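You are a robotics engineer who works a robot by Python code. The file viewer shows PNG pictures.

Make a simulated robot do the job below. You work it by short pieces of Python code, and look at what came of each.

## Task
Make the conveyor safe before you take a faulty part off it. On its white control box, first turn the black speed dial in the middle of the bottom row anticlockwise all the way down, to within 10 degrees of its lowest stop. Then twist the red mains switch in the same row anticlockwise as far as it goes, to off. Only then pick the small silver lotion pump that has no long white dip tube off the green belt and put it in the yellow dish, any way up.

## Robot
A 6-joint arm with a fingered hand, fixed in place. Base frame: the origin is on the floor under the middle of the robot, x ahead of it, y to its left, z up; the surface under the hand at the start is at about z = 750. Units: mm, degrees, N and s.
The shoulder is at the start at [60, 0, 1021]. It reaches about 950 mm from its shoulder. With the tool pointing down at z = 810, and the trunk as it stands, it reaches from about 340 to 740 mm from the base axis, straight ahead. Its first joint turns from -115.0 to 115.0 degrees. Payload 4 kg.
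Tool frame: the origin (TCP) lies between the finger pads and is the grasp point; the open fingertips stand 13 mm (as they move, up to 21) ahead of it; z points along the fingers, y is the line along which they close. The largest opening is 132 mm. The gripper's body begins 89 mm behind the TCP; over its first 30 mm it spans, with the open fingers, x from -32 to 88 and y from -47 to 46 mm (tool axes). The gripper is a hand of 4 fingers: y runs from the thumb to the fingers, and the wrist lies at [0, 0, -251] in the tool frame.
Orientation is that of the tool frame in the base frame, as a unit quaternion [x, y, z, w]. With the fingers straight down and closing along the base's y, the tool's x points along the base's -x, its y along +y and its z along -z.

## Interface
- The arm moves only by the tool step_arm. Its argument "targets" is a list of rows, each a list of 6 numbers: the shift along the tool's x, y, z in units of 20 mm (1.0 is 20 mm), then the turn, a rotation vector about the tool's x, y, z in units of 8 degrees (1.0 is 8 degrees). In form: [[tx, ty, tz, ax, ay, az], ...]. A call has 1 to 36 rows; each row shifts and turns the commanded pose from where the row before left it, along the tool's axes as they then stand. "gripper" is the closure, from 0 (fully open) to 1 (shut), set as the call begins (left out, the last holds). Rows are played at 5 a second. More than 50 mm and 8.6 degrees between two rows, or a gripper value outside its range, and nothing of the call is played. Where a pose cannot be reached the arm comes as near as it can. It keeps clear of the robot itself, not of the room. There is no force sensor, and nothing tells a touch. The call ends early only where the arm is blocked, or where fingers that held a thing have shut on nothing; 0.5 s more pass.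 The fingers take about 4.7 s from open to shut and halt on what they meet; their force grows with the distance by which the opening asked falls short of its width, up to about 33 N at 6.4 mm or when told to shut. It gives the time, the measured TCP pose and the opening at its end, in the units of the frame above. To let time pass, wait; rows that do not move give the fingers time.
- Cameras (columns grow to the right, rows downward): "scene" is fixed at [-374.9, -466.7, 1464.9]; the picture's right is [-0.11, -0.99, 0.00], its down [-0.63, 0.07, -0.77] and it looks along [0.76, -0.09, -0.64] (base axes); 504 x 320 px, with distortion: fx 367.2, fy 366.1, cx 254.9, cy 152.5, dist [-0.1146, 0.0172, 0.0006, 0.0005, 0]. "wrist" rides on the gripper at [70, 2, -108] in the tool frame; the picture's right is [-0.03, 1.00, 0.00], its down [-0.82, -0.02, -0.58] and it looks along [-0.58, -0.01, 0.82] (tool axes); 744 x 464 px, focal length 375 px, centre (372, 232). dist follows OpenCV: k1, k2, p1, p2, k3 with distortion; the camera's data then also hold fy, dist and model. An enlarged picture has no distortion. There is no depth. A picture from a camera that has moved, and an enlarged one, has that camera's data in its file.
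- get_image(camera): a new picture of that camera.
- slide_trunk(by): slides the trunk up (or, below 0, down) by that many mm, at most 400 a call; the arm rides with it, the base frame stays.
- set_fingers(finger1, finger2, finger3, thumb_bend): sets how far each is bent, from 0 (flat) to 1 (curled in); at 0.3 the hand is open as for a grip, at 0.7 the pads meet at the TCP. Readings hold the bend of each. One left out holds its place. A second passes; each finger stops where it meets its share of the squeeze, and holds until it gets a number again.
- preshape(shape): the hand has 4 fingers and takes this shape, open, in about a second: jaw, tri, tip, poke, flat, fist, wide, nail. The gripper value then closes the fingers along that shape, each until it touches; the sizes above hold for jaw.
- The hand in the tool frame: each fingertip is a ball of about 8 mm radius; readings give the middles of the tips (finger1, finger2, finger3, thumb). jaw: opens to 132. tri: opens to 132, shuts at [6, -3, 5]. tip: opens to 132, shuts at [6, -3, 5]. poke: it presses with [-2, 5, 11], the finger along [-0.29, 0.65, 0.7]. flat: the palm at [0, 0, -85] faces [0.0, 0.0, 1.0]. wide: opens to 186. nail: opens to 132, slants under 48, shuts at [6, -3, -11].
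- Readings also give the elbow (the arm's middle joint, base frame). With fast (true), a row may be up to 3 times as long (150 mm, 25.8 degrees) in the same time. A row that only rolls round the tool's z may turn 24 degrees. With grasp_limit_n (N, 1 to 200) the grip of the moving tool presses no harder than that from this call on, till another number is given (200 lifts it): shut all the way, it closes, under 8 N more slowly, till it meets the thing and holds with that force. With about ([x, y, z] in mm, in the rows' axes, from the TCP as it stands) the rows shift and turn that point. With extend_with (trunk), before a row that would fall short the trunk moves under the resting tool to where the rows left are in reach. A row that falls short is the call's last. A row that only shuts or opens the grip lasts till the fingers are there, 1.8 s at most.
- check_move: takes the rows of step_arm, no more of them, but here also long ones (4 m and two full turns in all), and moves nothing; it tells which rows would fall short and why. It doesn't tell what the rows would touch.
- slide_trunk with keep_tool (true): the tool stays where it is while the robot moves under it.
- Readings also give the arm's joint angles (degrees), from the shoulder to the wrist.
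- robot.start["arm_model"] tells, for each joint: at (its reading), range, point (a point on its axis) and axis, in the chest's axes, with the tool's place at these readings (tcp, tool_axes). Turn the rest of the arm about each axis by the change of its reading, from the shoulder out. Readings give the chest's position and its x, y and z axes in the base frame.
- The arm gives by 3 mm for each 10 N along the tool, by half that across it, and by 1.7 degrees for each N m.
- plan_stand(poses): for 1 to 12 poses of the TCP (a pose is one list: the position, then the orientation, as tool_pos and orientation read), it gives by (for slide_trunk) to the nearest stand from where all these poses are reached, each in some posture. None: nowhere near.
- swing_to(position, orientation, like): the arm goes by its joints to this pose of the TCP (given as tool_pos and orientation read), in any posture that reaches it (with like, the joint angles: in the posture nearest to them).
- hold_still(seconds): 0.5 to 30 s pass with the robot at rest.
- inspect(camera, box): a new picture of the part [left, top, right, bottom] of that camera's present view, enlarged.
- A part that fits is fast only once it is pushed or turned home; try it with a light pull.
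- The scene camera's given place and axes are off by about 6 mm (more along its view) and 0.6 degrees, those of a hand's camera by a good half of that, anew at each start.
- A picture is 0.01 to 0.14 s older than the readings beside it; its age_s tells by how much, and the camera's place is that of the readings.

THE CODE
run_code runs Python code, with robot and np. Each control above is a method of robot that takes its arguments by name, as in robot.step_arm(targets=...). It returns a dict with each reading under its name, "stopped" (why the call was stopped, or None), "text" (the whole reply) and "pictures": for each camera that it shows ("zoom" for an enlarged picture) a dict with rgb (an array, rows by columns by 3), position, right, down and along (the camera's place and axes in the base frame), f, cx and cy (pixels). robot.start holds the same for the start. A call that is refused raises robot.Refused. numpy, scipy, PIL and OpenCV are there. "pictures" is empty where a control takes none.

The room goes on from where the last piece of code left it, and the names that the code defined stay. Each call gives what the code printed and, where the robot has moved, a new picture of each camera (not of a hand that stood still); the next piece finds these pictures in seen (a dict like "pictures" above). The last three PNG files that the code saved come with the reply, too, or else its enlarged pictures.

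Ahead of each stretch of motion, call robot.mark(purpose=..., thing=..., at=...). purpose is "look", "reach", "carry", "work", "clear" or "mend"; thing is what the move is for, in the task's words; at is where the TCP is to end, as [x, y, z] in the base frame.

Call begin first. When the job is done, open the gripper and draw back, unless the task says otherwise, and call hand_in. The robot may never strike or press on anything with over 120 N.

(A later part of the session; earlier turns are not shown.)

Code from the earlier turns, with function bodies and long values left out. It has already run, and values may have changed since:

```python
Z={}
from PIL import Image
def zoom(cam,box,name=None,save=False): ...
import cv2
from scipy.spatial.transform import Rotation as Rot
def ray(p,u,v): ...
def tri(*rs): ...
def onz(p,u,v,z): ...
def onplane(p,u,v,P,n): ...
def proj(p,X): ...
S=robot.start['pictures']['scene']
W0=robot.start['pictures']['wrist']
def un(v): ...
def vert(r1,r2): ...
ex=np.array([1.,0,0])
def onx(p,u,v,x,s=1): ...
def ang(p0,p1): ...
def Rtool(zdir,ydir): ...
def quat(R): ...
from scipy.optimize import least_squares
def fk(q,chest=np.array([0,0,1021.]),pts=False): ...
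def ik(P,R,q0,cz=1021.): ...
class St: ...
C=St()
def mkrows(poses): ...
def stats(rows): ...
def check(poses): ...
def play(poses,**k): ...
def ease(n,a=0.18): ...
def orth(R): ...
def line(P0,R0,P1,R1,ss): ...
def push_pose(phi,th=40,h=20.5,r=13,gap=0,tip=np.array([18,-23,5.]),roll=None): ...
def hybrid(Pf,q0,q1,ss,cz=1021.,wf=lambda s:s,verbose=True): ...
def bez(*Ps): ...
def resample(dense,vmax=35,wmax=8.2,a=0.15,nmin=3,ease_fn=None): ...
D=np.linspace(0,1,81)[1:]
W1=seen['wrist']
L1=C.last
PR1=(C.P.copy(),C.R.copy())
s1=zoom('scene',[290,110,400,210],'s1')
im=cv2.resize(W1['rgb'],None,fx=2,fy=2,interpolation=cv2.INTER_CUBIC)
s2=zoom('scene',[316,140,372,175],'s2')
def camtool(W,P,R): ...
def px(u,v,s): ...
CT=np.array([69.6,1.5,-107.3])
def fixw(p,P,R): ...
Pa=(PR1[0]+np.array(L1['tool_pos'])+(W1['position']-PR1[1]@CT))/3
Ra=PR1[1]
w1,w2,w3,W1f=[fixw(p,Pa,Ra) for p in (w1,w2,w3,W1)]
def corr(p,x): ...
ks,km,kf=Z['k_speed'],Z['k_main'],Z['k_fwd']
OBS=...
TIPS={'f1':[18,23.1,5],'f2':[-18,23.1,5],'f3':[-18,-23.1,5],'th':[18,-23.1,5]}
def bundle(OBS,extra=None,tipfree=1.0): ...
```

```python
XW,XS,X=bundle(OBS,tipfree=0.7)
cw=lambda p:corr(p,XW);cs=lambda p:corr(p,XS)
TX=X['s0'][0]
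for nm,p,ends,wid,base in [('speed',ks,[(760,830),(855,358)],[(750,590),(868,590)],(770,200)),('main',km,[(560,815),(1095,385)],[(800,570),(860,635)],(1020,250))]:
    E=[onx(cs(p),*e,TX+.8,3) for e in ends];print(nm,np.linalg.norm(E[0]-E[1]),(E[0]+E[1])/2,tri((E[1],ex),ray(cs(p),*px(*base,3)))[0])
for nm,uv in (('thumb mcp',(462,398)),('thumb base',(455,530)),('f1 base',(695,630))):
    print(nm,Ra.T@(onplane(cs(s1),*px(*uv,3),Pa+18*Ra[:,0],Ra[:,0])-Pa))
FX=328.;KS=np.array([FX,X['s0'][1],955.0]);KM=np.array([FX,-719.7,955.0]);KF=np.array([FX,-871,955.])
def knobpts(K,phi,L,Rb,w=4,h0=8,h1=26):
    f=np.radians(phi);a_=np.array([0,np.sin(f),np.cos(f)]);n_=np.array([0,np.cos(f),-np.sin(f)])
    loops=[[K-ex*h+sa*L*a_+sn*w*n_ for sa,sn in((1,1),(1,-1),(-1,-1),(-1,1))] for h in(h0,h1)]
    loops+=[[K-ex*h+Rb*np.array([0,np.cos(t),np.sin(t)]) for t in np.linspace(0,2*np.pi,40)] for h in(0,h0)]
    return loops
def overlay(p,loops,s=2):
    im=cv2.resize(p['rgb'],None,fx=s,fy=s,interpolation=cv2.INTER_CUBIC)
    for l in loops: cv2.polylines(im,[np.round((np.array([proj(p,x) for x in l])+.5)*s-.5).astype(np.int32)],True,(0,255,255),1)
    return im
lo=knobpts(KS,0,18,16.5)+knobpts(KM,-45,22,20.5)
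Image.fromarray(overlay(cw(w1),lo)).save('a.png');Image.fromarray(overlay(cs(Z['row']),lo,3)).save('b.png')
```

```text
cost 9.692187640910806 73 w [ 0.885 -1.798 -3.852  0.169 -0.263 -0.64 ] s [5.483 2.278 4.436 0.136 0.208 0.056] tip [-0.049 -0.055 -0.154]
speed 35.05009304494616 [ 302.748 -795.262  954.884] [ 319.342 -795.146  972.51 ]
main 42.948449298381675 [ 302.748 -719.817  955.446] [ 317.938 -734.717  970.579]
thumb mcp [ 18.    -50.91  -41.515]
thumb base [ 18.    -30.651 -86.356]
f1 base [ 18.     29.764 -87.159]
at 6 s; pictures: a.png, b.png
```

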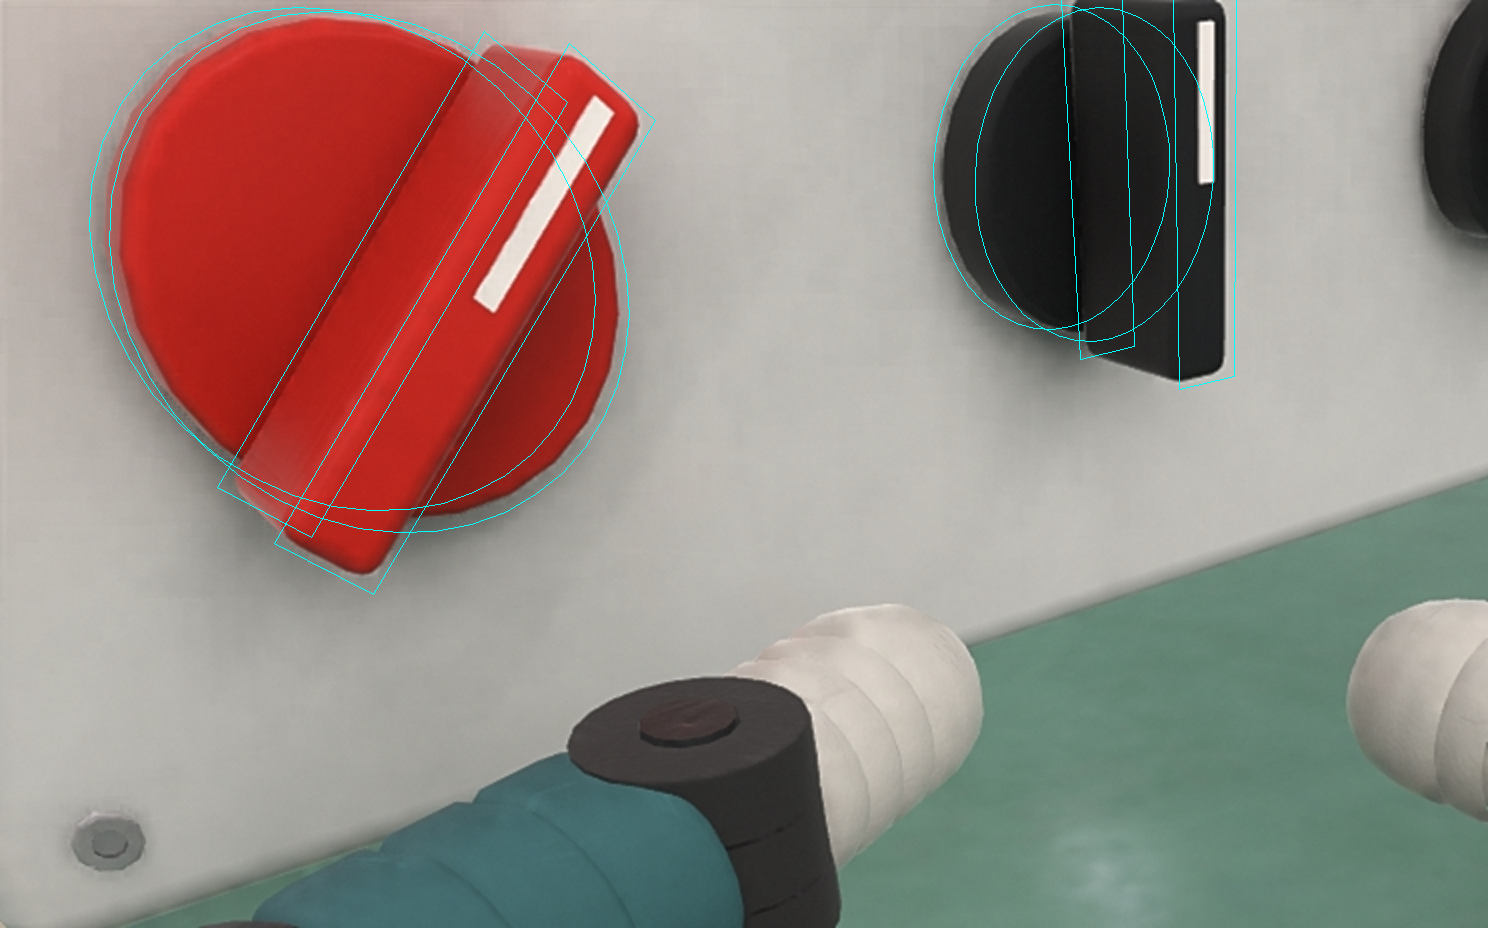

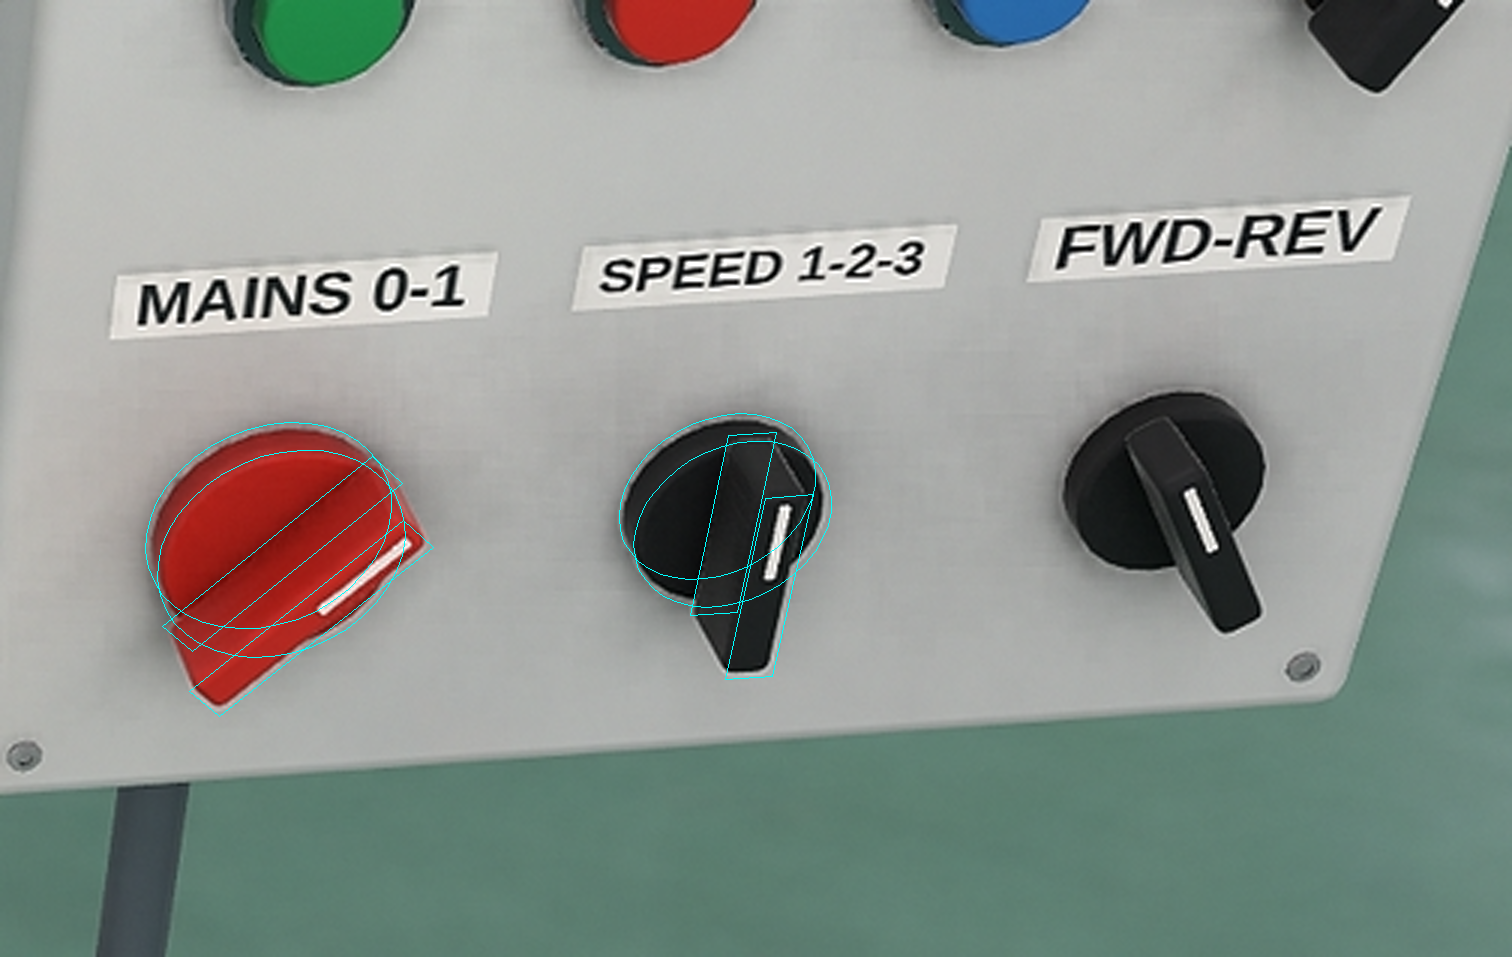

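```python
def sdbox(p,half):
    q=np.abs(p)-half;return np.linalg.norm(np.maximum(q,0),axis=1)+np.minimum(q.max(1),0)
def sdcyl(P,K,Rb,h):
    q=np.c_[np.linalg.norm((P-K)[:,1:],axis=1)-Rb,np.abs(FX-P[:,0]-h/2)-h/2];return np.linalg.norm(np.maximum(q,0),axis=1)+np.minimum(q.max(1),0)
def sdblade(P,K,phi,L):
    f=np.radians(phi);B=np.array([[-1,0,0],[0,np.sin(f),np.cos(f)],[0,np.cos(f),-np.sin(f)]])
    return sdbox((P-K)@B.T-[17,0,0],np.array([9,L,3.5]))
BTN=[onx(cs(Z['boxbot']),u,v-638,FX,2) for u,v in((324,810),(461,803),(595,796),(738,790))];print(BTN)
def handpts(w):
    y=w/2+8;d=y-23;out={}
    for nm,sx,sy in(('f1',1,1),('f2',-1,1),('f3',-1,-1),('th',1,-1)):
        J=[(y,5,8),(31+d*.8,-16.5,10),(51+d*.45,-41.5,12),(30,-87,12)] if nm=='th' else [(y,5,8),(38+d*.8,-11,10),(49+d*.45,-43,12),(30,-87,12)]
        J=np.array(J);pts=np.vstack([np.linspace(J[i],J[i+1],7) for i in range(3)])
        out[nm]=(np.c_[np.full(len(pts),18*sx),sy*pts[:,0],pts[:,1]],pts[:,2])
    b=np.array([[x,yy,z] for x in(-35,0,35) for yy in(-47,0,47) for z in(-89,-138)]+[[x,yy,z] for x in(55,90) for yy in(-15,17) for z in(-92,-125)],float)
    out['body']=(b,np.zeros(len(b)));return out
def clear(P,R,w,ps,pm,lim=9):
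    res=[]
    for nm,(pts,rad) in handpts(w).items():
        Q=P+pts@R.T
        ds={'box':sdbox(Q-[FX+55,-795.5,1044.5],np.array([55,123,144])),'sblade':sdblade(Q,KS,ps,17.5),'sbase':sdcyl(Q,KS,15.5,8.5),'mblade':sdblade(Q,KM,pm,21.5),'mbase':sdcyl(Q,KM,19.5,8.5),'fwd':sdcyl(Q,KF,18,26),'btn':np.min([sdcyl(Q,b,15,14) for b in BTN],0)}
        for k,v in ds.items():
            m=(v-rad).min()
            if m<lim: res.append(f'{nm}-{k}:{m:.1f}')
    return ' '.join(res)
def reach(P,R,cz=1020.7): return round(np.linalg.norm(P-251*R[:,2]-[59.2,-.7,cz]),1)
def sp(phi,gap=0): return push_pose(phi,th=38,h=21,r=13,gap=gap-.25)
P1,R1=sp(0,4)
app=line(C.P,C.R,P1,R1,ease(7,.4))
for p,r in app: print(p,reach(p,r),clear(p,r,30,0,-45))
for phi in range(0,136,15):
    p,r=sp(phi);print(phi,p,reach(p,r),clear(p,r,30,phi,-45),np.round(ik(p,r,C.q)[0]))
_=check(app+[sp(f) for f in range(0,91,6)])
```

```text
[array([ 328.   , -715.578, 1054.426]), array([ 328.   , -770.876, 1054.056]), array([ 328.   , -825.633, 1053.758]), array([ 328.   , -884.997, 1052.769])]
[ 255.73  -751.587  911.072] 599.9 
[ 260.133 -757.367  912.788] 606.2 
[ 267.472 -767.001  915.648] 616.7 
[ 275.691 -777.791  918.852] 628.6 
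[ 283.029 -787.425  921.712] 639.3 
[ 287.432 -793.206  923.428] 645.8 th-sblade:5.9 th-sbase:7.4 th-mblade:7.6
[ 288.9   -795.133  924.   ] 648.0 th-sblade:4.0 th-sbase:5.4 th-mblade:7.1
0 [ 288.9   -799.133  924.   ] 651.9 th-sblade:0.0 th-sbase:4.6 [ 87.  76.   0.  53. 118.  59. -46.]
15 [ 286.514 -805.943  928.033] 657.9 th-sblade:-0.0 th-sbase:4.6 [ 87.  77.   0.  50. 117.  58. -59.]
30 [ 285.256 -811.837  933.903] 662.9 th-sblade:-0.0 th-sbase:4.6 [ 88.  77.   0.  47. 116.  58. -72.]
45 [ 285.211 -816.415  941.211] 666.5 th-sblade:0.0 th-sbase:4.6 [ 88.  77.   0.  45. 114.  57. -85.]
60 [ 286.383 -819.363  949.459] 668.6 th-sblade:-0.0 th-sbase:4.6 [ 88.  77.   0.  44. 114.  56. -98.]
75 [ 288.691 -820.481  958.085] 668.9 th-sblade:-0.0 th-sbase:4.6 [  87.   77.    0.   43.  113.   56. -112.]
90 [ 291.978 -819.693  966.5  ] 667.6 th-sblade:0.0 th-sbase:4.6 [  87.   75.    0.   44.  113.   55. -127.]
105 [ 296.021 -817.052  974.132] 664.6 f1-box:5.7 th-sblade:-0.0 th-sbase:4.6 [  87.   74.    0.   46.  114.   55. -143.]
120 [ 300.543 -812.739  980.459] 660.2 f1-box:-1.2 th-sblade:-0.2 th-sbase:4.6 [  86.   72.    0.   49.  115.   55. -159.]
135 [ 305.237 -807.047  985.052] 654.6 f1-box:-7.0 f2-box:8.6 th-sblade:-1.2 th-sbase:4.6 [  86.   71.    0.   51.  116.   55. -175.]
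(23, np.float64(13.9), np.float64(6.0))
every row is in reach
fingertips at the last pose, as now bent (base frame): [[307.0, -809.0, 989.0], [285.0, -837.0, 988.0], [285.0, -837.0, 943.0], [307.0, -809.0, 943.0]]
at 6 s; pictures: scene, wrist
```

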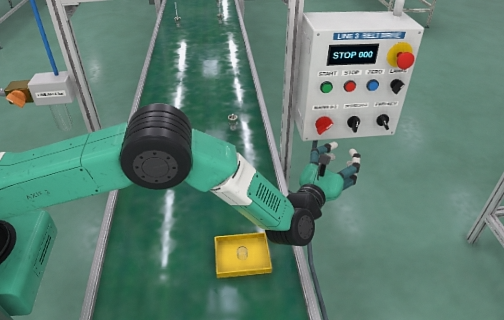

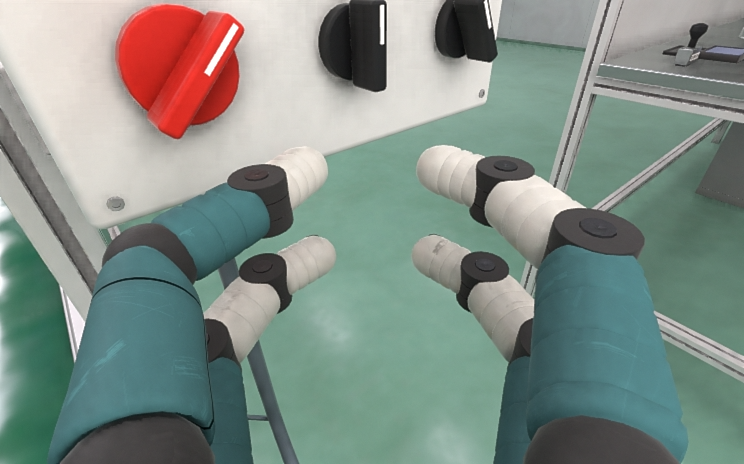

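```python
P1,R1=sp(0,3)
robot.mark(purpose='reach',thing='black speed dial',at=P1.tolist())
play(line(C.P,C.R,P1,R1,ease(7,.4)))
def wcam(p): return cw(fixw(p,np.array(C.last['tool_pos'])/2+(p['position']-Rot.from_quat(C.last['orientation']).as_matrix()@CT)/2,Rot.from_quat(C.last['orientation']).as_matrix()))
def rect(p,K,half=32,s=8):
    g=(np.arange(2*half*s)+.5)/s-half;U,V=np.meshgrid(g,g)
    Q=np.stack([np.full_like(U,TX),K[1]-U,K[2]-V],-1)-p['position']
    z=Q@p['along'];mx=p['cx']+p['f']*(Q@p['right'])/z;my=p['cy']+p['f']*(Q@p['down'])/z
    return cv2.remap(p['rgb'],mx.astype(np.float32),my.astype(np.float32),cv2.INTER_CUBIC)
def markangle(im,half=32,s=8):
    m=(im.min(2)>165).astype(np.uint8);n,lab,st,ce=cv2.connectedComponentsWithStats(m);out=[]
    for i in range(1,n):
        if 8*s*s<st[i,4]<50*s*s:
            v,u=np.nonzero(lab==i);pts=np.c_[u,v]/s-half;c=pts.mean(0);w,V=np.linalg.eigh(np.cov(pts.T))
            if np.linalg.norm(c)<15 and w[1]>8*w[0]:
                d=V[:,1]*np.sign(V[:,1]@c);out.append((round(float(np.degrees(np.arctan2(-d[0],-d[1]))),1),np.round(c,1).tolist()))
    return out
def look(K,name='a.png'):
    uv=proj(cs(S),K-ex*20);a=cs(zoom('scene',[int(uv[0]-26),int(uv[1]-17),int(uv[0]+26),int(uv[1]+17)]))
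    w=wcam(robot.get_image(camera='wrist')['pictures']['wrist'])
    ia,iw=rect(a,K),rect(w,K);print('anticlockwise angle: scene',markangle(ia),'wrist',markangle(iw))
    Image.fromarray(np.hstack([ia,iw])).save(name);return a,w
a_,w_=look(KS)
Image.fromarray(overlay(w_,knobpts(KS,0,17.5,15.5,3.5)+knobpts(KM,-45,21.5,19.5,3.5))).save('b.png')
```

```text
t: 8.0
tool_pos: [288.4, -796.2, 923.7]
orientation: [0.668, -0.233, 0.668, 0.23]
gripper_width: 30.2
shape: jaw
bend: [0.61, 0.61, 0.61, 0.61]
fingertips: [[18.5, 23.0, 4.1], [-17.8, 22.1, 4.9], [-17.4, -23.5, 5.0], [18.5, -23.4, 5.5]]
joint angles: [87.1, 74.9, 0.0, 54.6, 119.1, 59.4, -47.5]
elbow: [80.5, -385.9, 1084.7]
joints allow a turn about the tool's z of: [220.0, -120.0]
trunk travel left (down, up): [-728.0, 262.0]
chest position: [-0.7, -0.8, 1020.7]
chest axes: [[1.0, 0.0, -0.0001], [0.0, 1.0, 0.0001], [0.0001, -0.0001, 1.0]]
stopped None err [-0.5   -0.067 -0.3  ] [ 0.23  -0.079 -0.228]
anticlockwise angle: scene [(-0.2, [-0.3, -9.0])] wrist [(-0.4, [0.2, -9.2])]
at 8 s; pictures: scene, wrist, a.png, b.png
```

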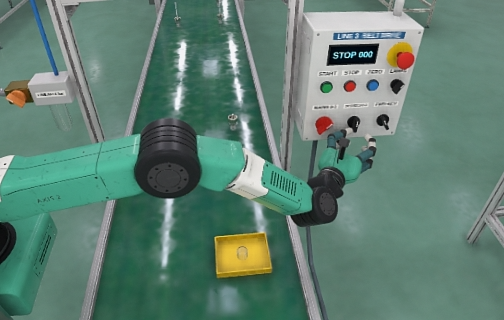

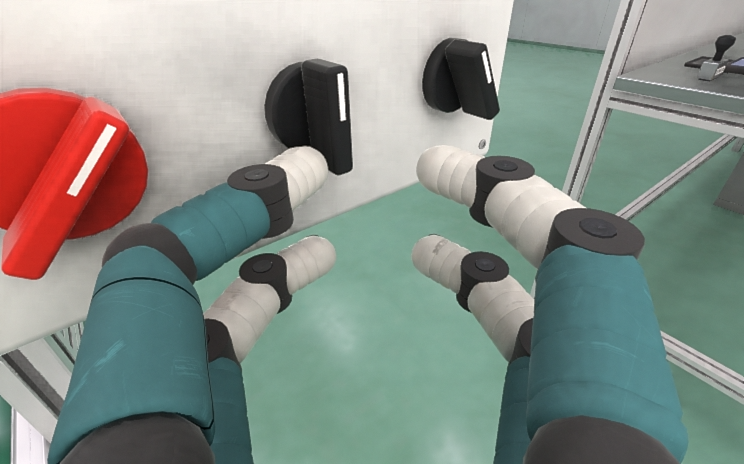

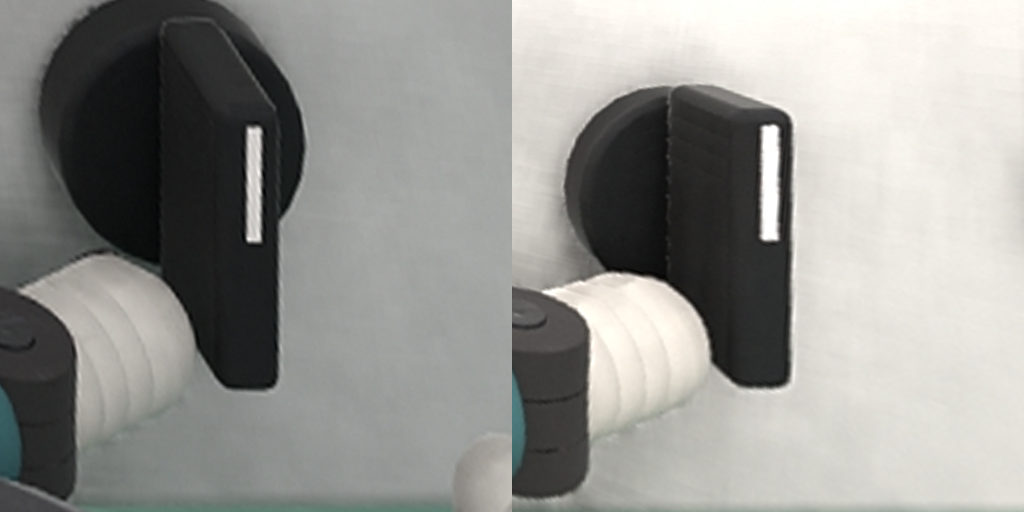

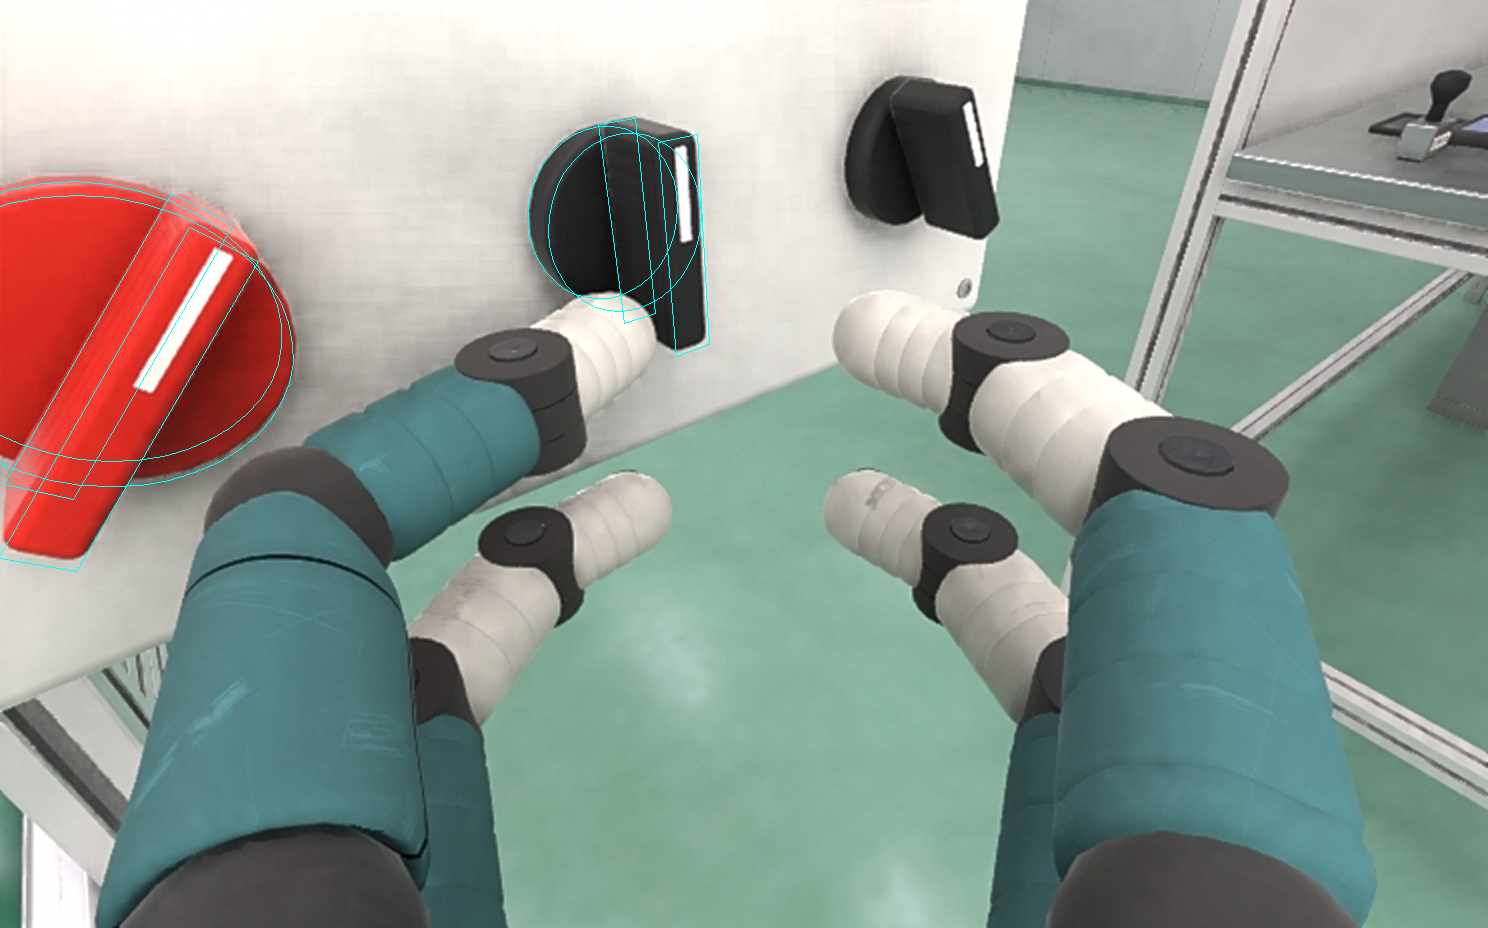

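```python
path=[sp(2,1.2)]+[sp(f) for f in (6,12,18,24,30,36,41,45)]
robot.mark(purpose='work',thing='black speed dial',at=path[-1][0].tolist())
play(path)
_=look(KS)
```

```text
t: 10.2
tool_pos: [284.6, -816.5, 940.7]
orientation: [0.707, 0.044, 0.53, 0.467]
gripper_width: 29.6
shape: jaw
bend: [0.61, 0.61, 0.61, 0.61]
fingertips: [[18.5, 23.0, 4.1], [-17.8, 22.1, 4.9], [-17.4, -23.5, 5.0], [18.5, -23.4, 5.5]]
joint angles: [87.7, 77.6, 0.0, 44.2, 113.8, 56.7, -83.9]
elbow: [74.1, -387.9, 1069.2]
joints allow a turn about the tool's z of: [250.0, -80.0]
trunk travel left (down, up): [-728.0, 262.0]
chest position: [-0.8, -0.7, 1020.7]
chest axes: [[1.0, 0.0, -0.0001], [0.0, 1.0, 0.0], [0.0001, 0.0, 1.0]]
stopped None err [-0.611 -0.085 -0.511] [0.141 0.093 0.177]
anticlockwise angle: scene [(39.8, [-6.1, -6.9])] wrist [(40.1, [-6.8, -7.8])]
at 10 s; pictures: scene, wrist, a.png
```

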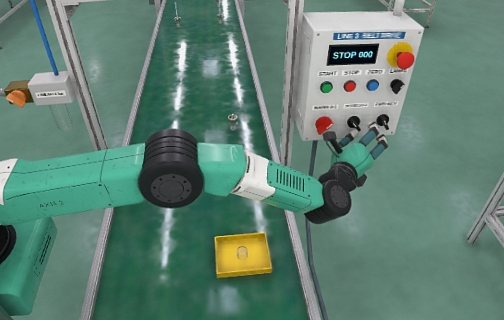

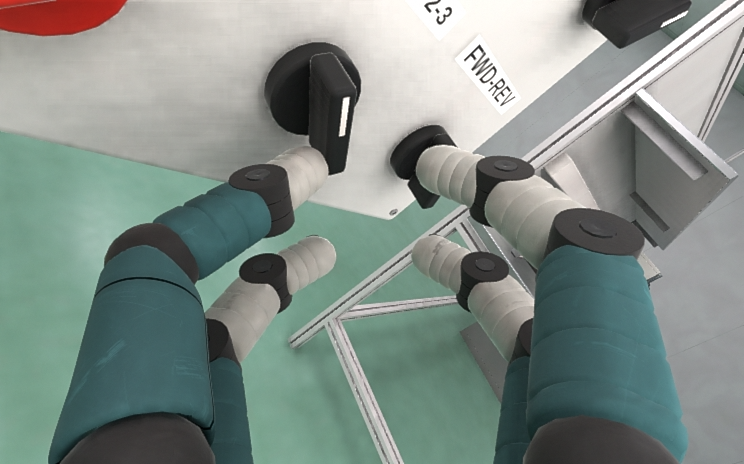

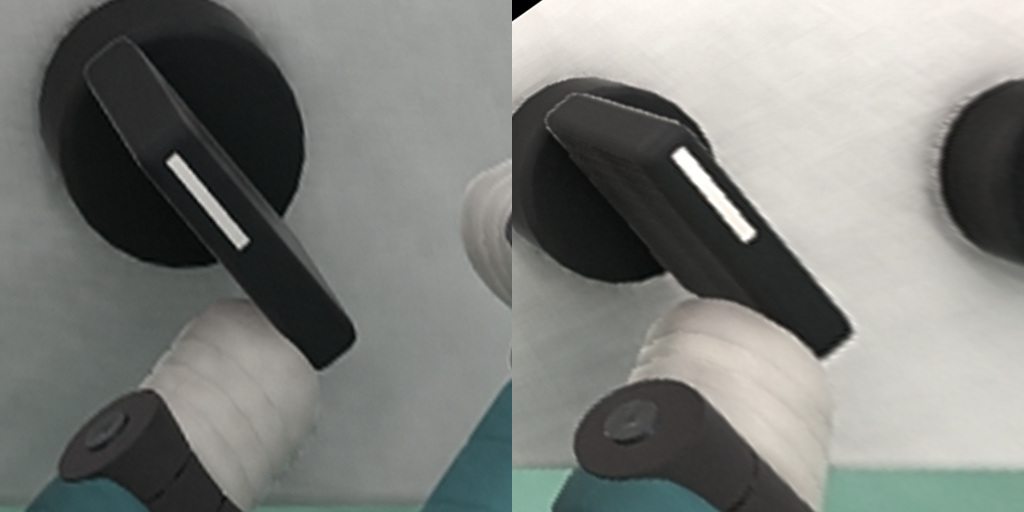

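```python
path=[sp(f) for f in (49,54,58,61)]
robot.mark(purpose='work',thing='black speed dial',at=path[-1][0].tolist())
play(path)
_=look(KS)
```

```text
t: 11.5
tool_pos: [286.0, -819.6, 949.2]
orientation: [0.694, 0.14, 0.458, 0.538]
gripper_width: 30.4
shape: jaw
bend: [0.61, 0.61, 0.61, 0.61]
fingertips: [[18.5, 23.0, 4.1], [-17.8, 22.1, 4.9], [-17.4, -23.5, 5.0], [18.2, -22.2, 5.3]]
joint angles: [87.5, 76.9, 0.0, 44.1, 113.8, 56.1, -99.3]
elbow: [78.9, -389.5, 1073.8]
joints allow a turn about the tool's z of: [270.0, -70.0]
trunk travel left (down, up): [-728.0, 262.0]
chest position: [-0.8, -0.7, 1020.7]
chest axes: [[1.0, 0.0, 0.0], [0.0, 1.0, 0.0], [0.0, 0.0, 1.0]]
stopped None err [-0.502 -0.104 -0.829] [ 0.074  0.09  -0.187]
anticlockwise angle: scene [] wrist [(59.3, [-8.4, -5.2])]
at 12 s; pictures: scene, wrist, a.png
```

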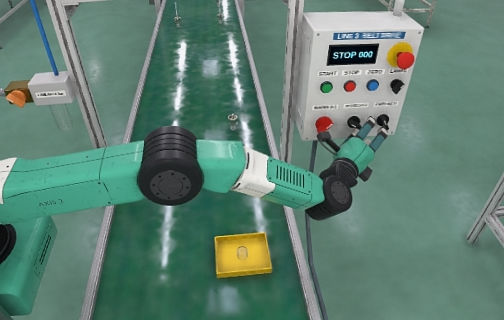

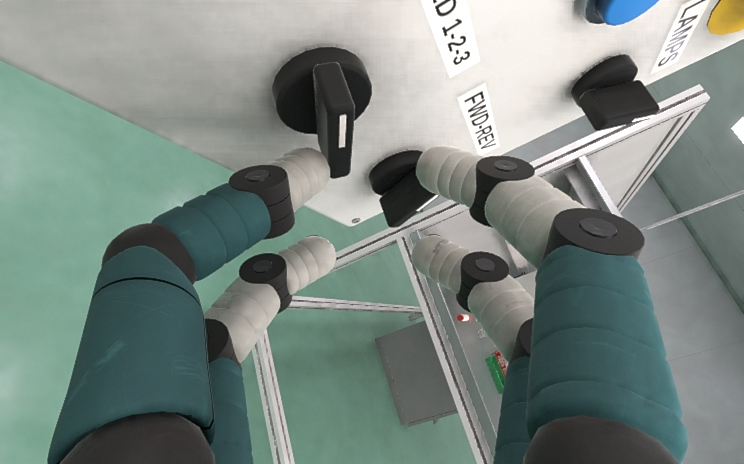

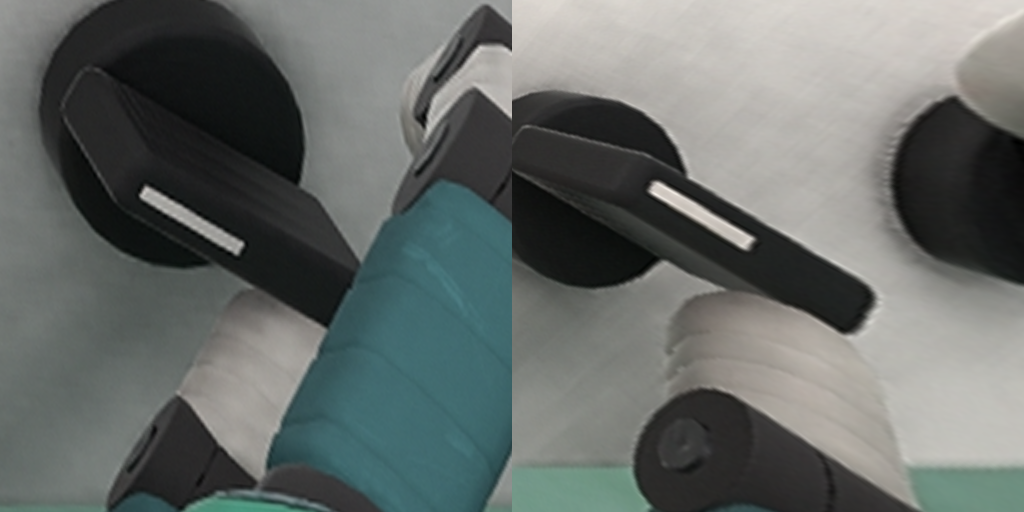

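```python
path=[sp(f) for f in (65,70,74,77)]
robot.mark(purpose='work',thing='black speed dial',at=path[-1][0].tolist())
play(path)
_=look(KS)
```

```text
t: 12.9
tool_pos: [288.7, -820.7, 958.6]
orientation: [0.667, 0.237, 0.38, 0.596]
gripper_width: 31.4
shape: jaw
bend: [0.61, 0.61, 0.61, 0.6]
fingertips: [[18.5, 23.0, 4.1], [-17.8, 22.1, 4.9], [-17.4, -23.5, 5.0], [18.0, -24.9, 5.8]]
joint angles: [87.4, 76.4, 0.0, 43.4, 112.9, 55.7, -114.0]
elbow: [75.9, -385.9, 1078.2]
joints allow a turn about the tool's z of: [280.0, -50.0]
trunk travel left (down, up): [-728.0, 262.0]
chest position: [-0.8, -0.7, 1020.7]
chest axes: [[1.0, 0.0, 0.0], [0.0, 1.0, 0.0], [0.0, 0.0, 1.0]]
stopped None err [-0.377 -0.214 -0.632] [0.019 0.09  0.082]
anticlockwise angle: scene [] wrist [(59.6, [-9.5, -5.6])]
at 13 s; pictures: scene, wrist, a.png
```

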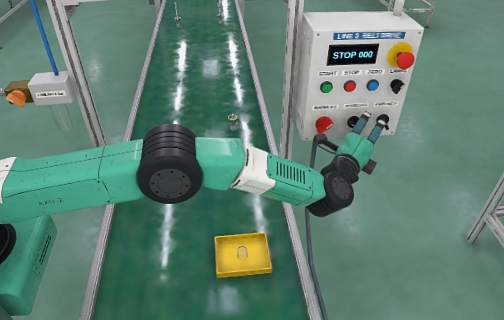

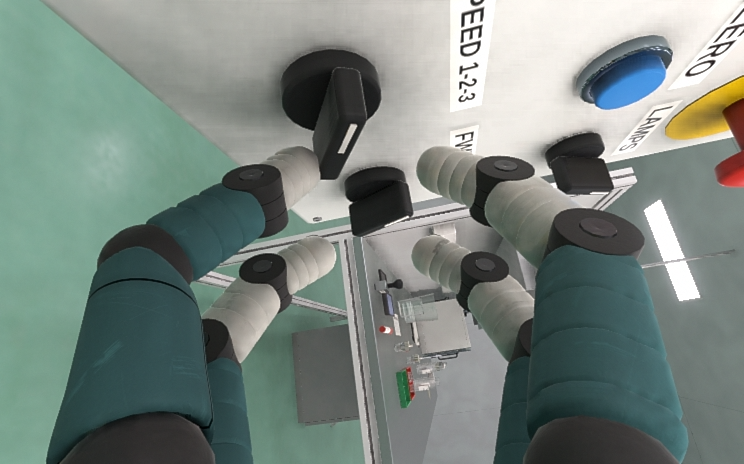

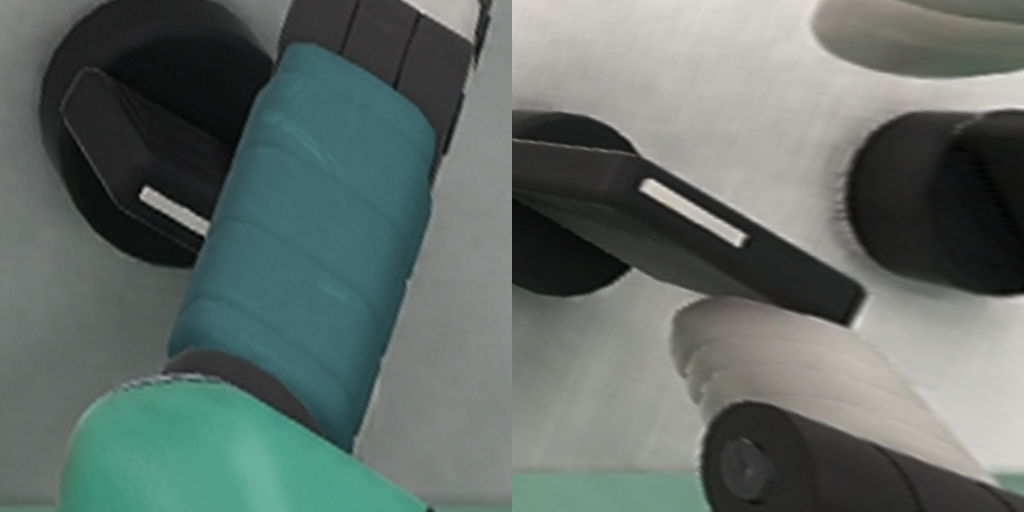

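```python
def mp(phi,th=15.5,bias=10,h=21.3):
    f=np.radians(phi);a_=np.array([0,np.sin(f),np.cos(f)]);n_=np.array([0,np.cos(f),-np.sin(f)])
    t=np.radians(th);b=np.radians(bias);z=np.cos(t)*ex-np.sin(t)*(np.cos(b)*n_+np.sin(b)*a_)
    x=un(np.cross(z,n_));x*=np.sign(x@a_);R=np.column_stack([x,np.cross(z,x),z])
    return KM-ex*h-5*z,R
def sstep(s,a,b): t=np.clip((s-a)/(b-a),0,1);return t*t*(3-2*t)
Pm,Rm=mp(-45)
Pf=bez(C.P,C.P+[-12,8,-14],C.P+[-50,25,-10],Pm-55*Rm[:,2]+[0,-10,0],Pm-45*Rm[:,2],Pm)
wv=Rot.from_matrix(C.R.T@Rm).as_rotvec()
def zroll(R0,R1,s):
    z0,z1=R0[:,2],R1[:,2];ax=np.cross(z0,z1);an=np.arctan2(np.linalg.norm(ax),z0@z1);ax=un(ax) if an>1e-6 else ax
    ro=Rot.from_matrix((Rot.from_rotvec(ax*an).as_matrix()@R0).T@R1).as_rotvec()
    return Rot.from_rotvec(ax*an*s).as_matrix()@R0@Rot.from_rotvec(ro*s).as_matrix()
dense=[(Pf(s),zroll(C.R,Rm,sstep(s,0.08,.86))) for s in D]
path=resample(dense,vmax=9,a=.12);q=C.q
for p,r in path:
    q,e=ik(p,r,q);print(np.round(p),reach(p,r),np.round(q),clear(p,r,30,60,-45))
tw=[mp(f) for f in np.arange(-45,56,10)]
for f,(p,r) in zip(np.arange(-45,56,10),tw):
    q,e=ik(p,r,q);print(f,np.round(p),reach(p,r),np.round(q),clear(p,r,7.8,60,f) if f in(-45,55) else '')
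_=check(path+tw[1::2]+tw[-1:])
```

```text
[ 288. -820.  958.] 668.2 [  87.   76.    0.   44.  113.   56. -114.] th-sblade:-3.0 th-sbase:5.7
[ 285. -818.  956.] 666.1 [  88.   76.    0.   45.  114.   56. -115.] th-sblade:0.3
[ 278. -813.  953.] 662.6 [  88.   75.    0.   47.  114.   58. -115.] th-sblade:5.7
[ 272. -807.  952.] 660.7 [  89.   75.    0.   48.  112.   59. -109.] 
[ 267. -800.  952.] 660.2 [  90.   74.    0.   48.  109.   61. -100.] 
[ 263. -793.  952.] 660.5 [ 91.  74.   0.  48. 106.  62. -90.] 
[ 260. -787.  953.] 661.2 [ 91.  74.   0.  48. 103.  63. -80.] 
[ 258. -781.  954.] 662.3 [ 92.  74.   0.  47. 101.  65. -71.] 
[ 257. -775.  955.] 663.6 [ 92.  74.   0.  47.  98.  66. -61.] 
[ 255. -769.  956.] 665.1 [ 93.  73.   0.  46.  96.  68. -51.] 
[ 255. -763.  957.] 666.8 [ 93.  73.   0.  45.  93.  69. -42.] 
[ 255. -757.  958.] 668.7 [ 93.  74.   0.  43.  91.  71. -32.] 
[ 255. -751.  959.] 670.7 [ 93.  74.   0.  42.  89.  72. -22.] 
[ 256. -744.  960.] 672.8 [ 94.  74.   0.  41.  87.  74. -13.] 
[ 257. -738.  961.] 675.0 [94. 74.  0. 39. 85. 75. -3.] 
[ 260. -732.  962.] 677.2 [93. 75.  0. 38. 83. 77.  7.] 
[ 264. -726.  962.] 679.3 [93. 75.  0. 36. 82. 79. 16.] 
[ 271. -721.  962.] 680.4 [93. 75.  0. 35. 80. 79. 23.] 
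[ 279. -718.  961.] 679.1 [92. 75.  0. 36. 80. 79. 25.] 
[ 288. -717.  959.] 678.4 [91. 75.  0. 37. 81. 78. 24.] 
[ 296. -718.  958.] 678.9 [91. 75.  0. 36. 81. 78. 24.] th-mbase:8.0
[ 300. -719.  956.] 679.6 [90. 75.  0. 36. 81. 77. 25.] f3-mbase:5.2 th-box:8.0 th-mbase:3.9
[ 302. -719.  956.] 679.8 [90. 75.  0. 35. 81. 77. 25.] f3-box:8.1 f3-mbase:4.0 th-box:6.4 th-mbase:2.7
-45 [ 302. -719.  956.] 679.8 [90. 75.  0. 35. 81. 77. 25.] f1-mblade:-0.0 f1-mbase:7.2 f2-mblade:-0.0 f2-mbase:8.9 f3-mblade:-0.0 f3-mbase:2.7 th-mblade:-0.0 th-mbase:1.0
-35 [ 302. -719.  956.] 670.8 [90. 73.  0. 42. 85. 75. 10.] 
-25 [ 302. -719.  956.] 663.5 [90. 72.  0. 47. 88. 75. -4.] 
-15 [ 302. -718.  956.] 658.0 [ 90.  72.   0.  50.  92.  75. -17.] 
-5 [ 302. -718.  955.] 654.7 [ 90.  72.   0.  51.  95.  75. -29.] 
5 [ 302. -718.  955.] 653.6 [ 90.  73.   0.  52.  98.  77. -41.] 
15 [ 302. -718.  955.] 654.8 [ 90.  74.   0.  51. 100.  78. -52.] 
25 [ 302. -718.  955.] 658.2 [ 90.  76.   0.  49. 102.  80. -62.] 
35 [ 302. -718.  954.] 663.8 [ 90.  78.   0.  46. 103.  82. -71.] 
45 [ 302. -719.  954.] 671.2 [ 90.  81.   0.  42. 104.  84. -79.] 
55 [ 302. -719.  954.] 680.3 [ 90.  84.   0.  35. 105.  86. -85.] f1-mblade:-0.0 f1-mbase:7.2 f2-mblade:-0.0 f2-mbase:8.9 f3-mblade:-0.0 f3-mbase:2.7 th-mblade:-0.0 th-mbase:1.0
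(29, np.float64(8.9), np.float64(20.0))
every row is in reach
fingertips at the last pose, as now bent (base frame): [[302.0, -718.0, 983.0], [300.0, -746.0, 962.0], [312.0, -722.0, 926.0], [315.0, -692.0, 945.0]]
at 13 s; pictures: scene, wrist
```

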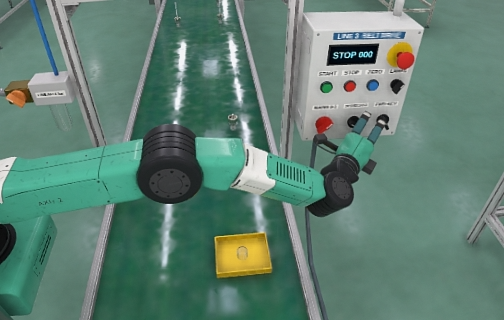

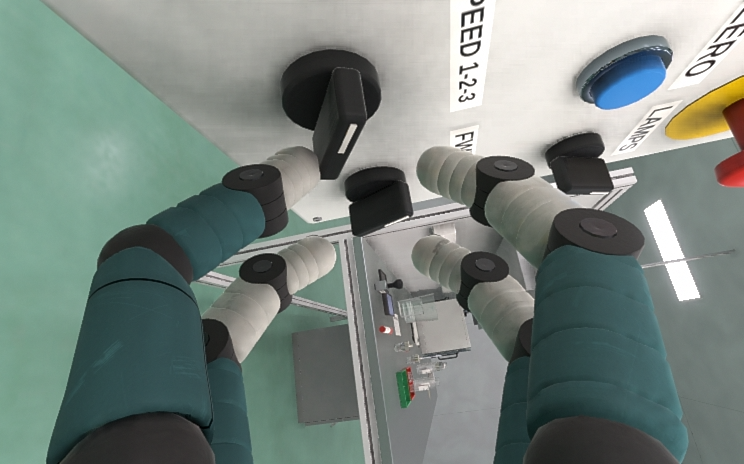

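```python
robot.mark(purpose='reach',thing='red mains switch',at=Pm.tolist())
play(path)
_=look(KS,'a.png');a_,w_=look(KM,'b.png')
Image.fromarray(overlay(w_,knobpts(KS,60,17.5,15.5,3.5)+knobpts(KM,-45,21.5,19.5,3.5))).save('c.png')
```

```text
t: 17.8
tool_pos: [303.5, -719.1, 955.9]
orientation: [0.697, -0.349, 0.598, -0.186]
gripper_width: 31.0
shape: jaw
bend: [0.61, 0.61, 0.61, 0.6]
fingertips: [[18.5, 23.0, 4.1], [-17.8, 22.1, 4.9], [-17.4, -23.5, 5.0], [16.8, -22.9, 5.4]]
joint angles: [90.0, 75.1, 0.0, 36.3, 81.5, 77.0, 24.5]
elbow: [57.4, -386.1, 1083.0]
joints allow a turn about the tool's z of: [140.0, -190.0]
trunk travel left (down, up): [-728.0, 262.0]
chest position: [-0.7, -0.7, 1020.7]
chest axes: [[1.0, 0.0, -0.0001], [0.0, 1.0, 0.0], [0.0001, 0.0, 1.0]]
stopped None err [ 1.618 -0.166 -0.195] [ 0.207 -0.239 -0.336]
anticlockwise angle: scene [(59.8, [-8.0, -4.4])] wrist [(59.9, [-7.9, -5.2])]
anticlockwise angle: scene [] wrist [(-45.3, [8.5, -8.6])]
at 18 s; pictures: scene, wrist, a.png, b.png, c.png
```

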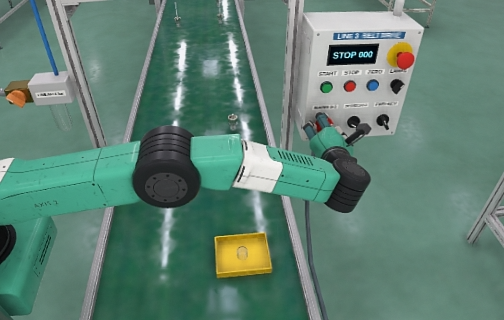

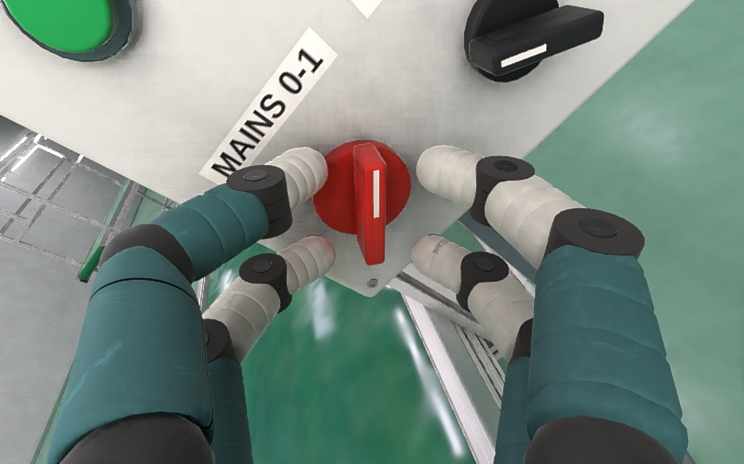

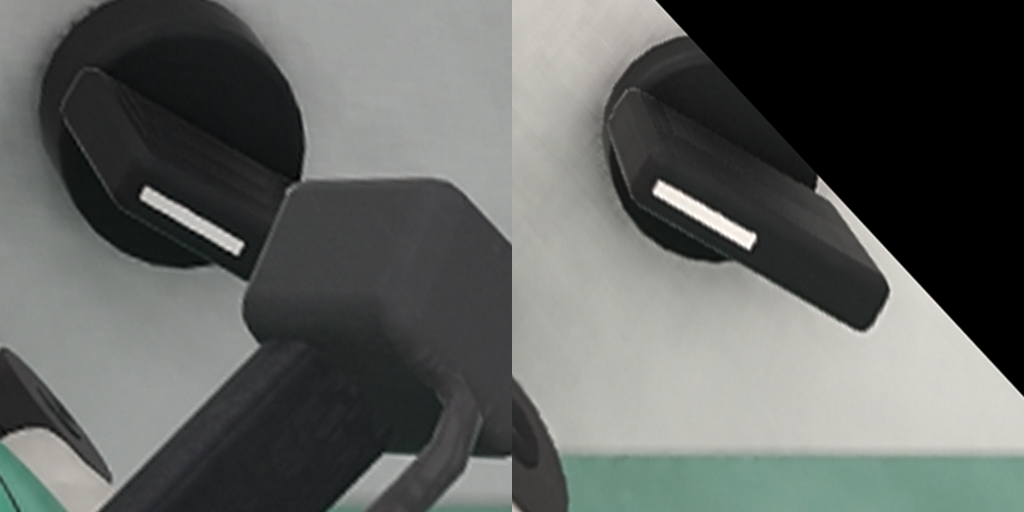

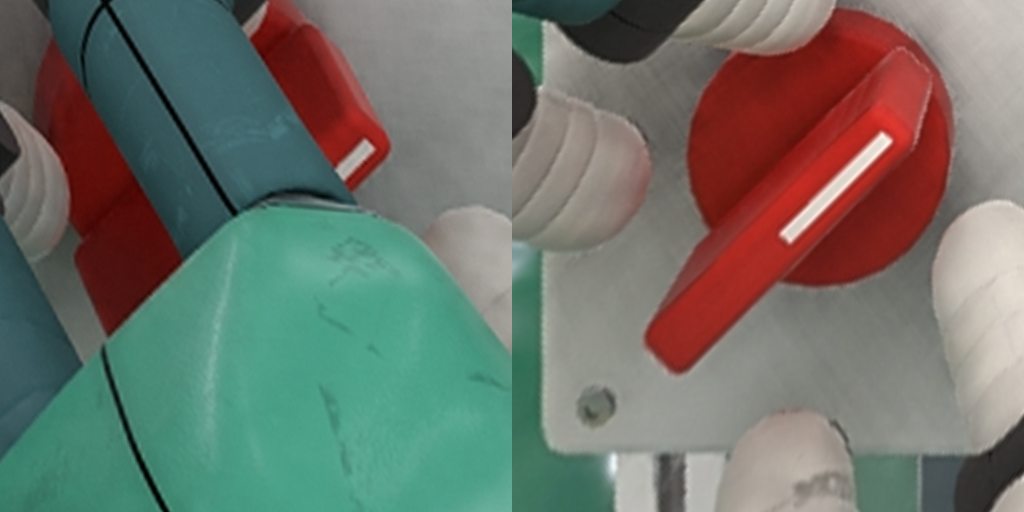

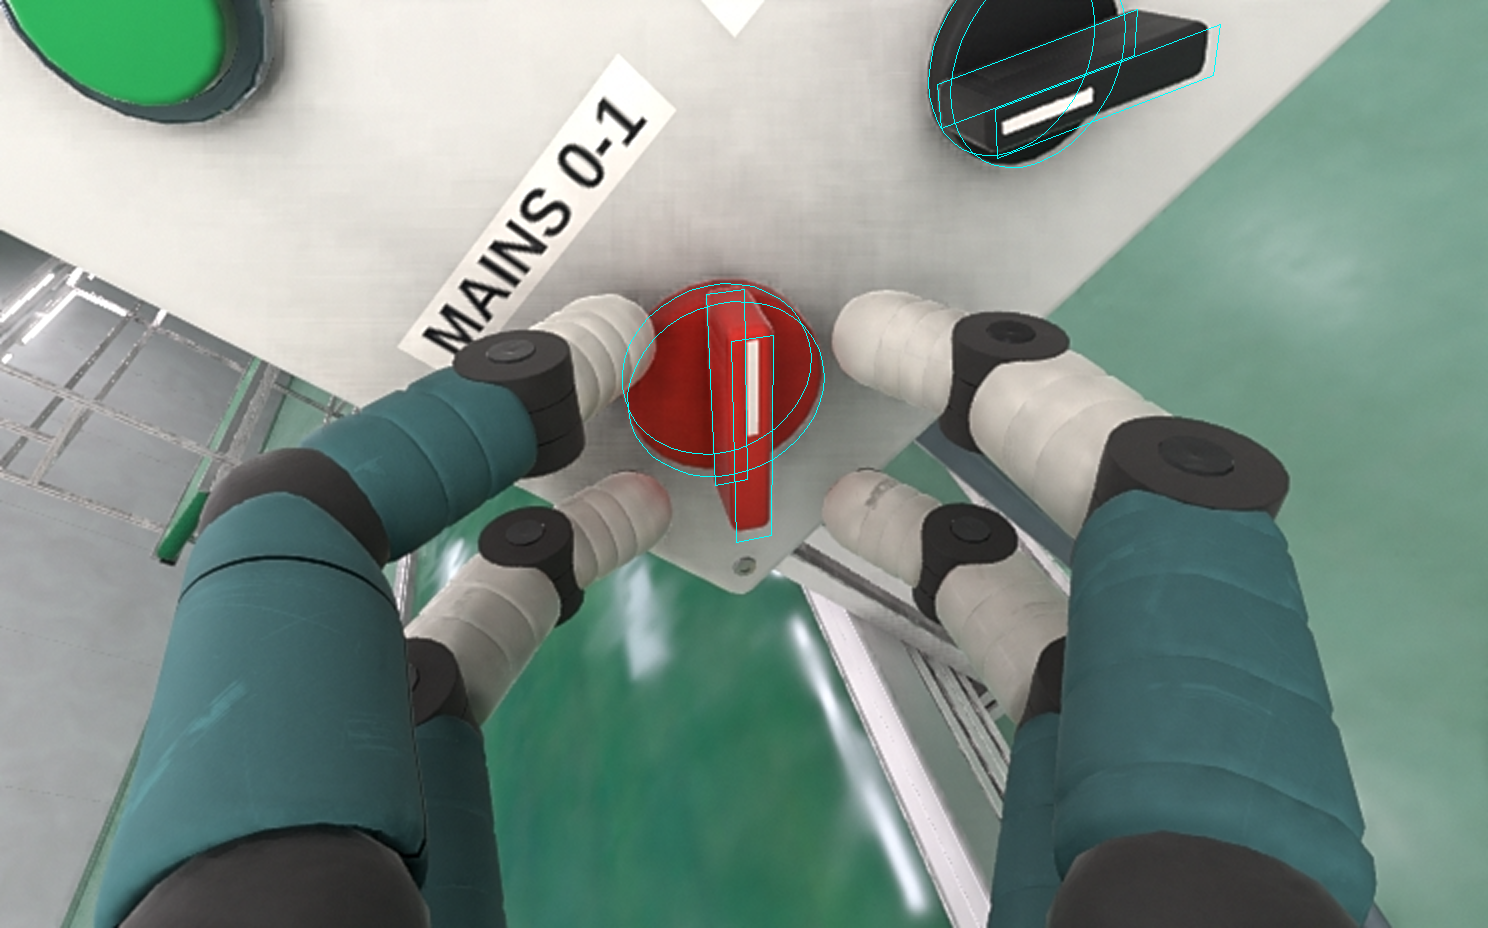

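```python
play([(C.P,C.R)],gripper=1.0)
```

```text
t: 20.1
tool_pos: [304.4, -717.0, 955.7]
orientation: [0.699, -0.346, 0.597, -0.188]
gripper_width: 6.5
shape: jaw
bend: [0.7, 0.7, 0.71, 0.68]
fingertips: [[17.8, 9.2, 4.1], [-18.7, 10.6, 3.7], [-17.3, -7.9, 4.3], [18.3, -8.4, 2.8]]
joint angles: [89.9, 75.5, 0.0, 35.3, 81.2, 77.2, 25.0]
elbow: [60.1, -384.9, 1084.1]
joints allow a turn about the tool's z of: [140.0, -190.0]
trunk travel left (down, up): [-728.0, 262.0]
chest position: [-0.7, -0.4, 1020.7]
chest axes: [[1.0, 0.0, -0.0002], [0.0, 1.0, -0.0003], [0.0002, 0.0003, 1.0]]
stopped None err [ 2.518  1.934 -0.395] [ 0.159 -0.165  0.142]
at 20 s; pictures: scene, wrist
```

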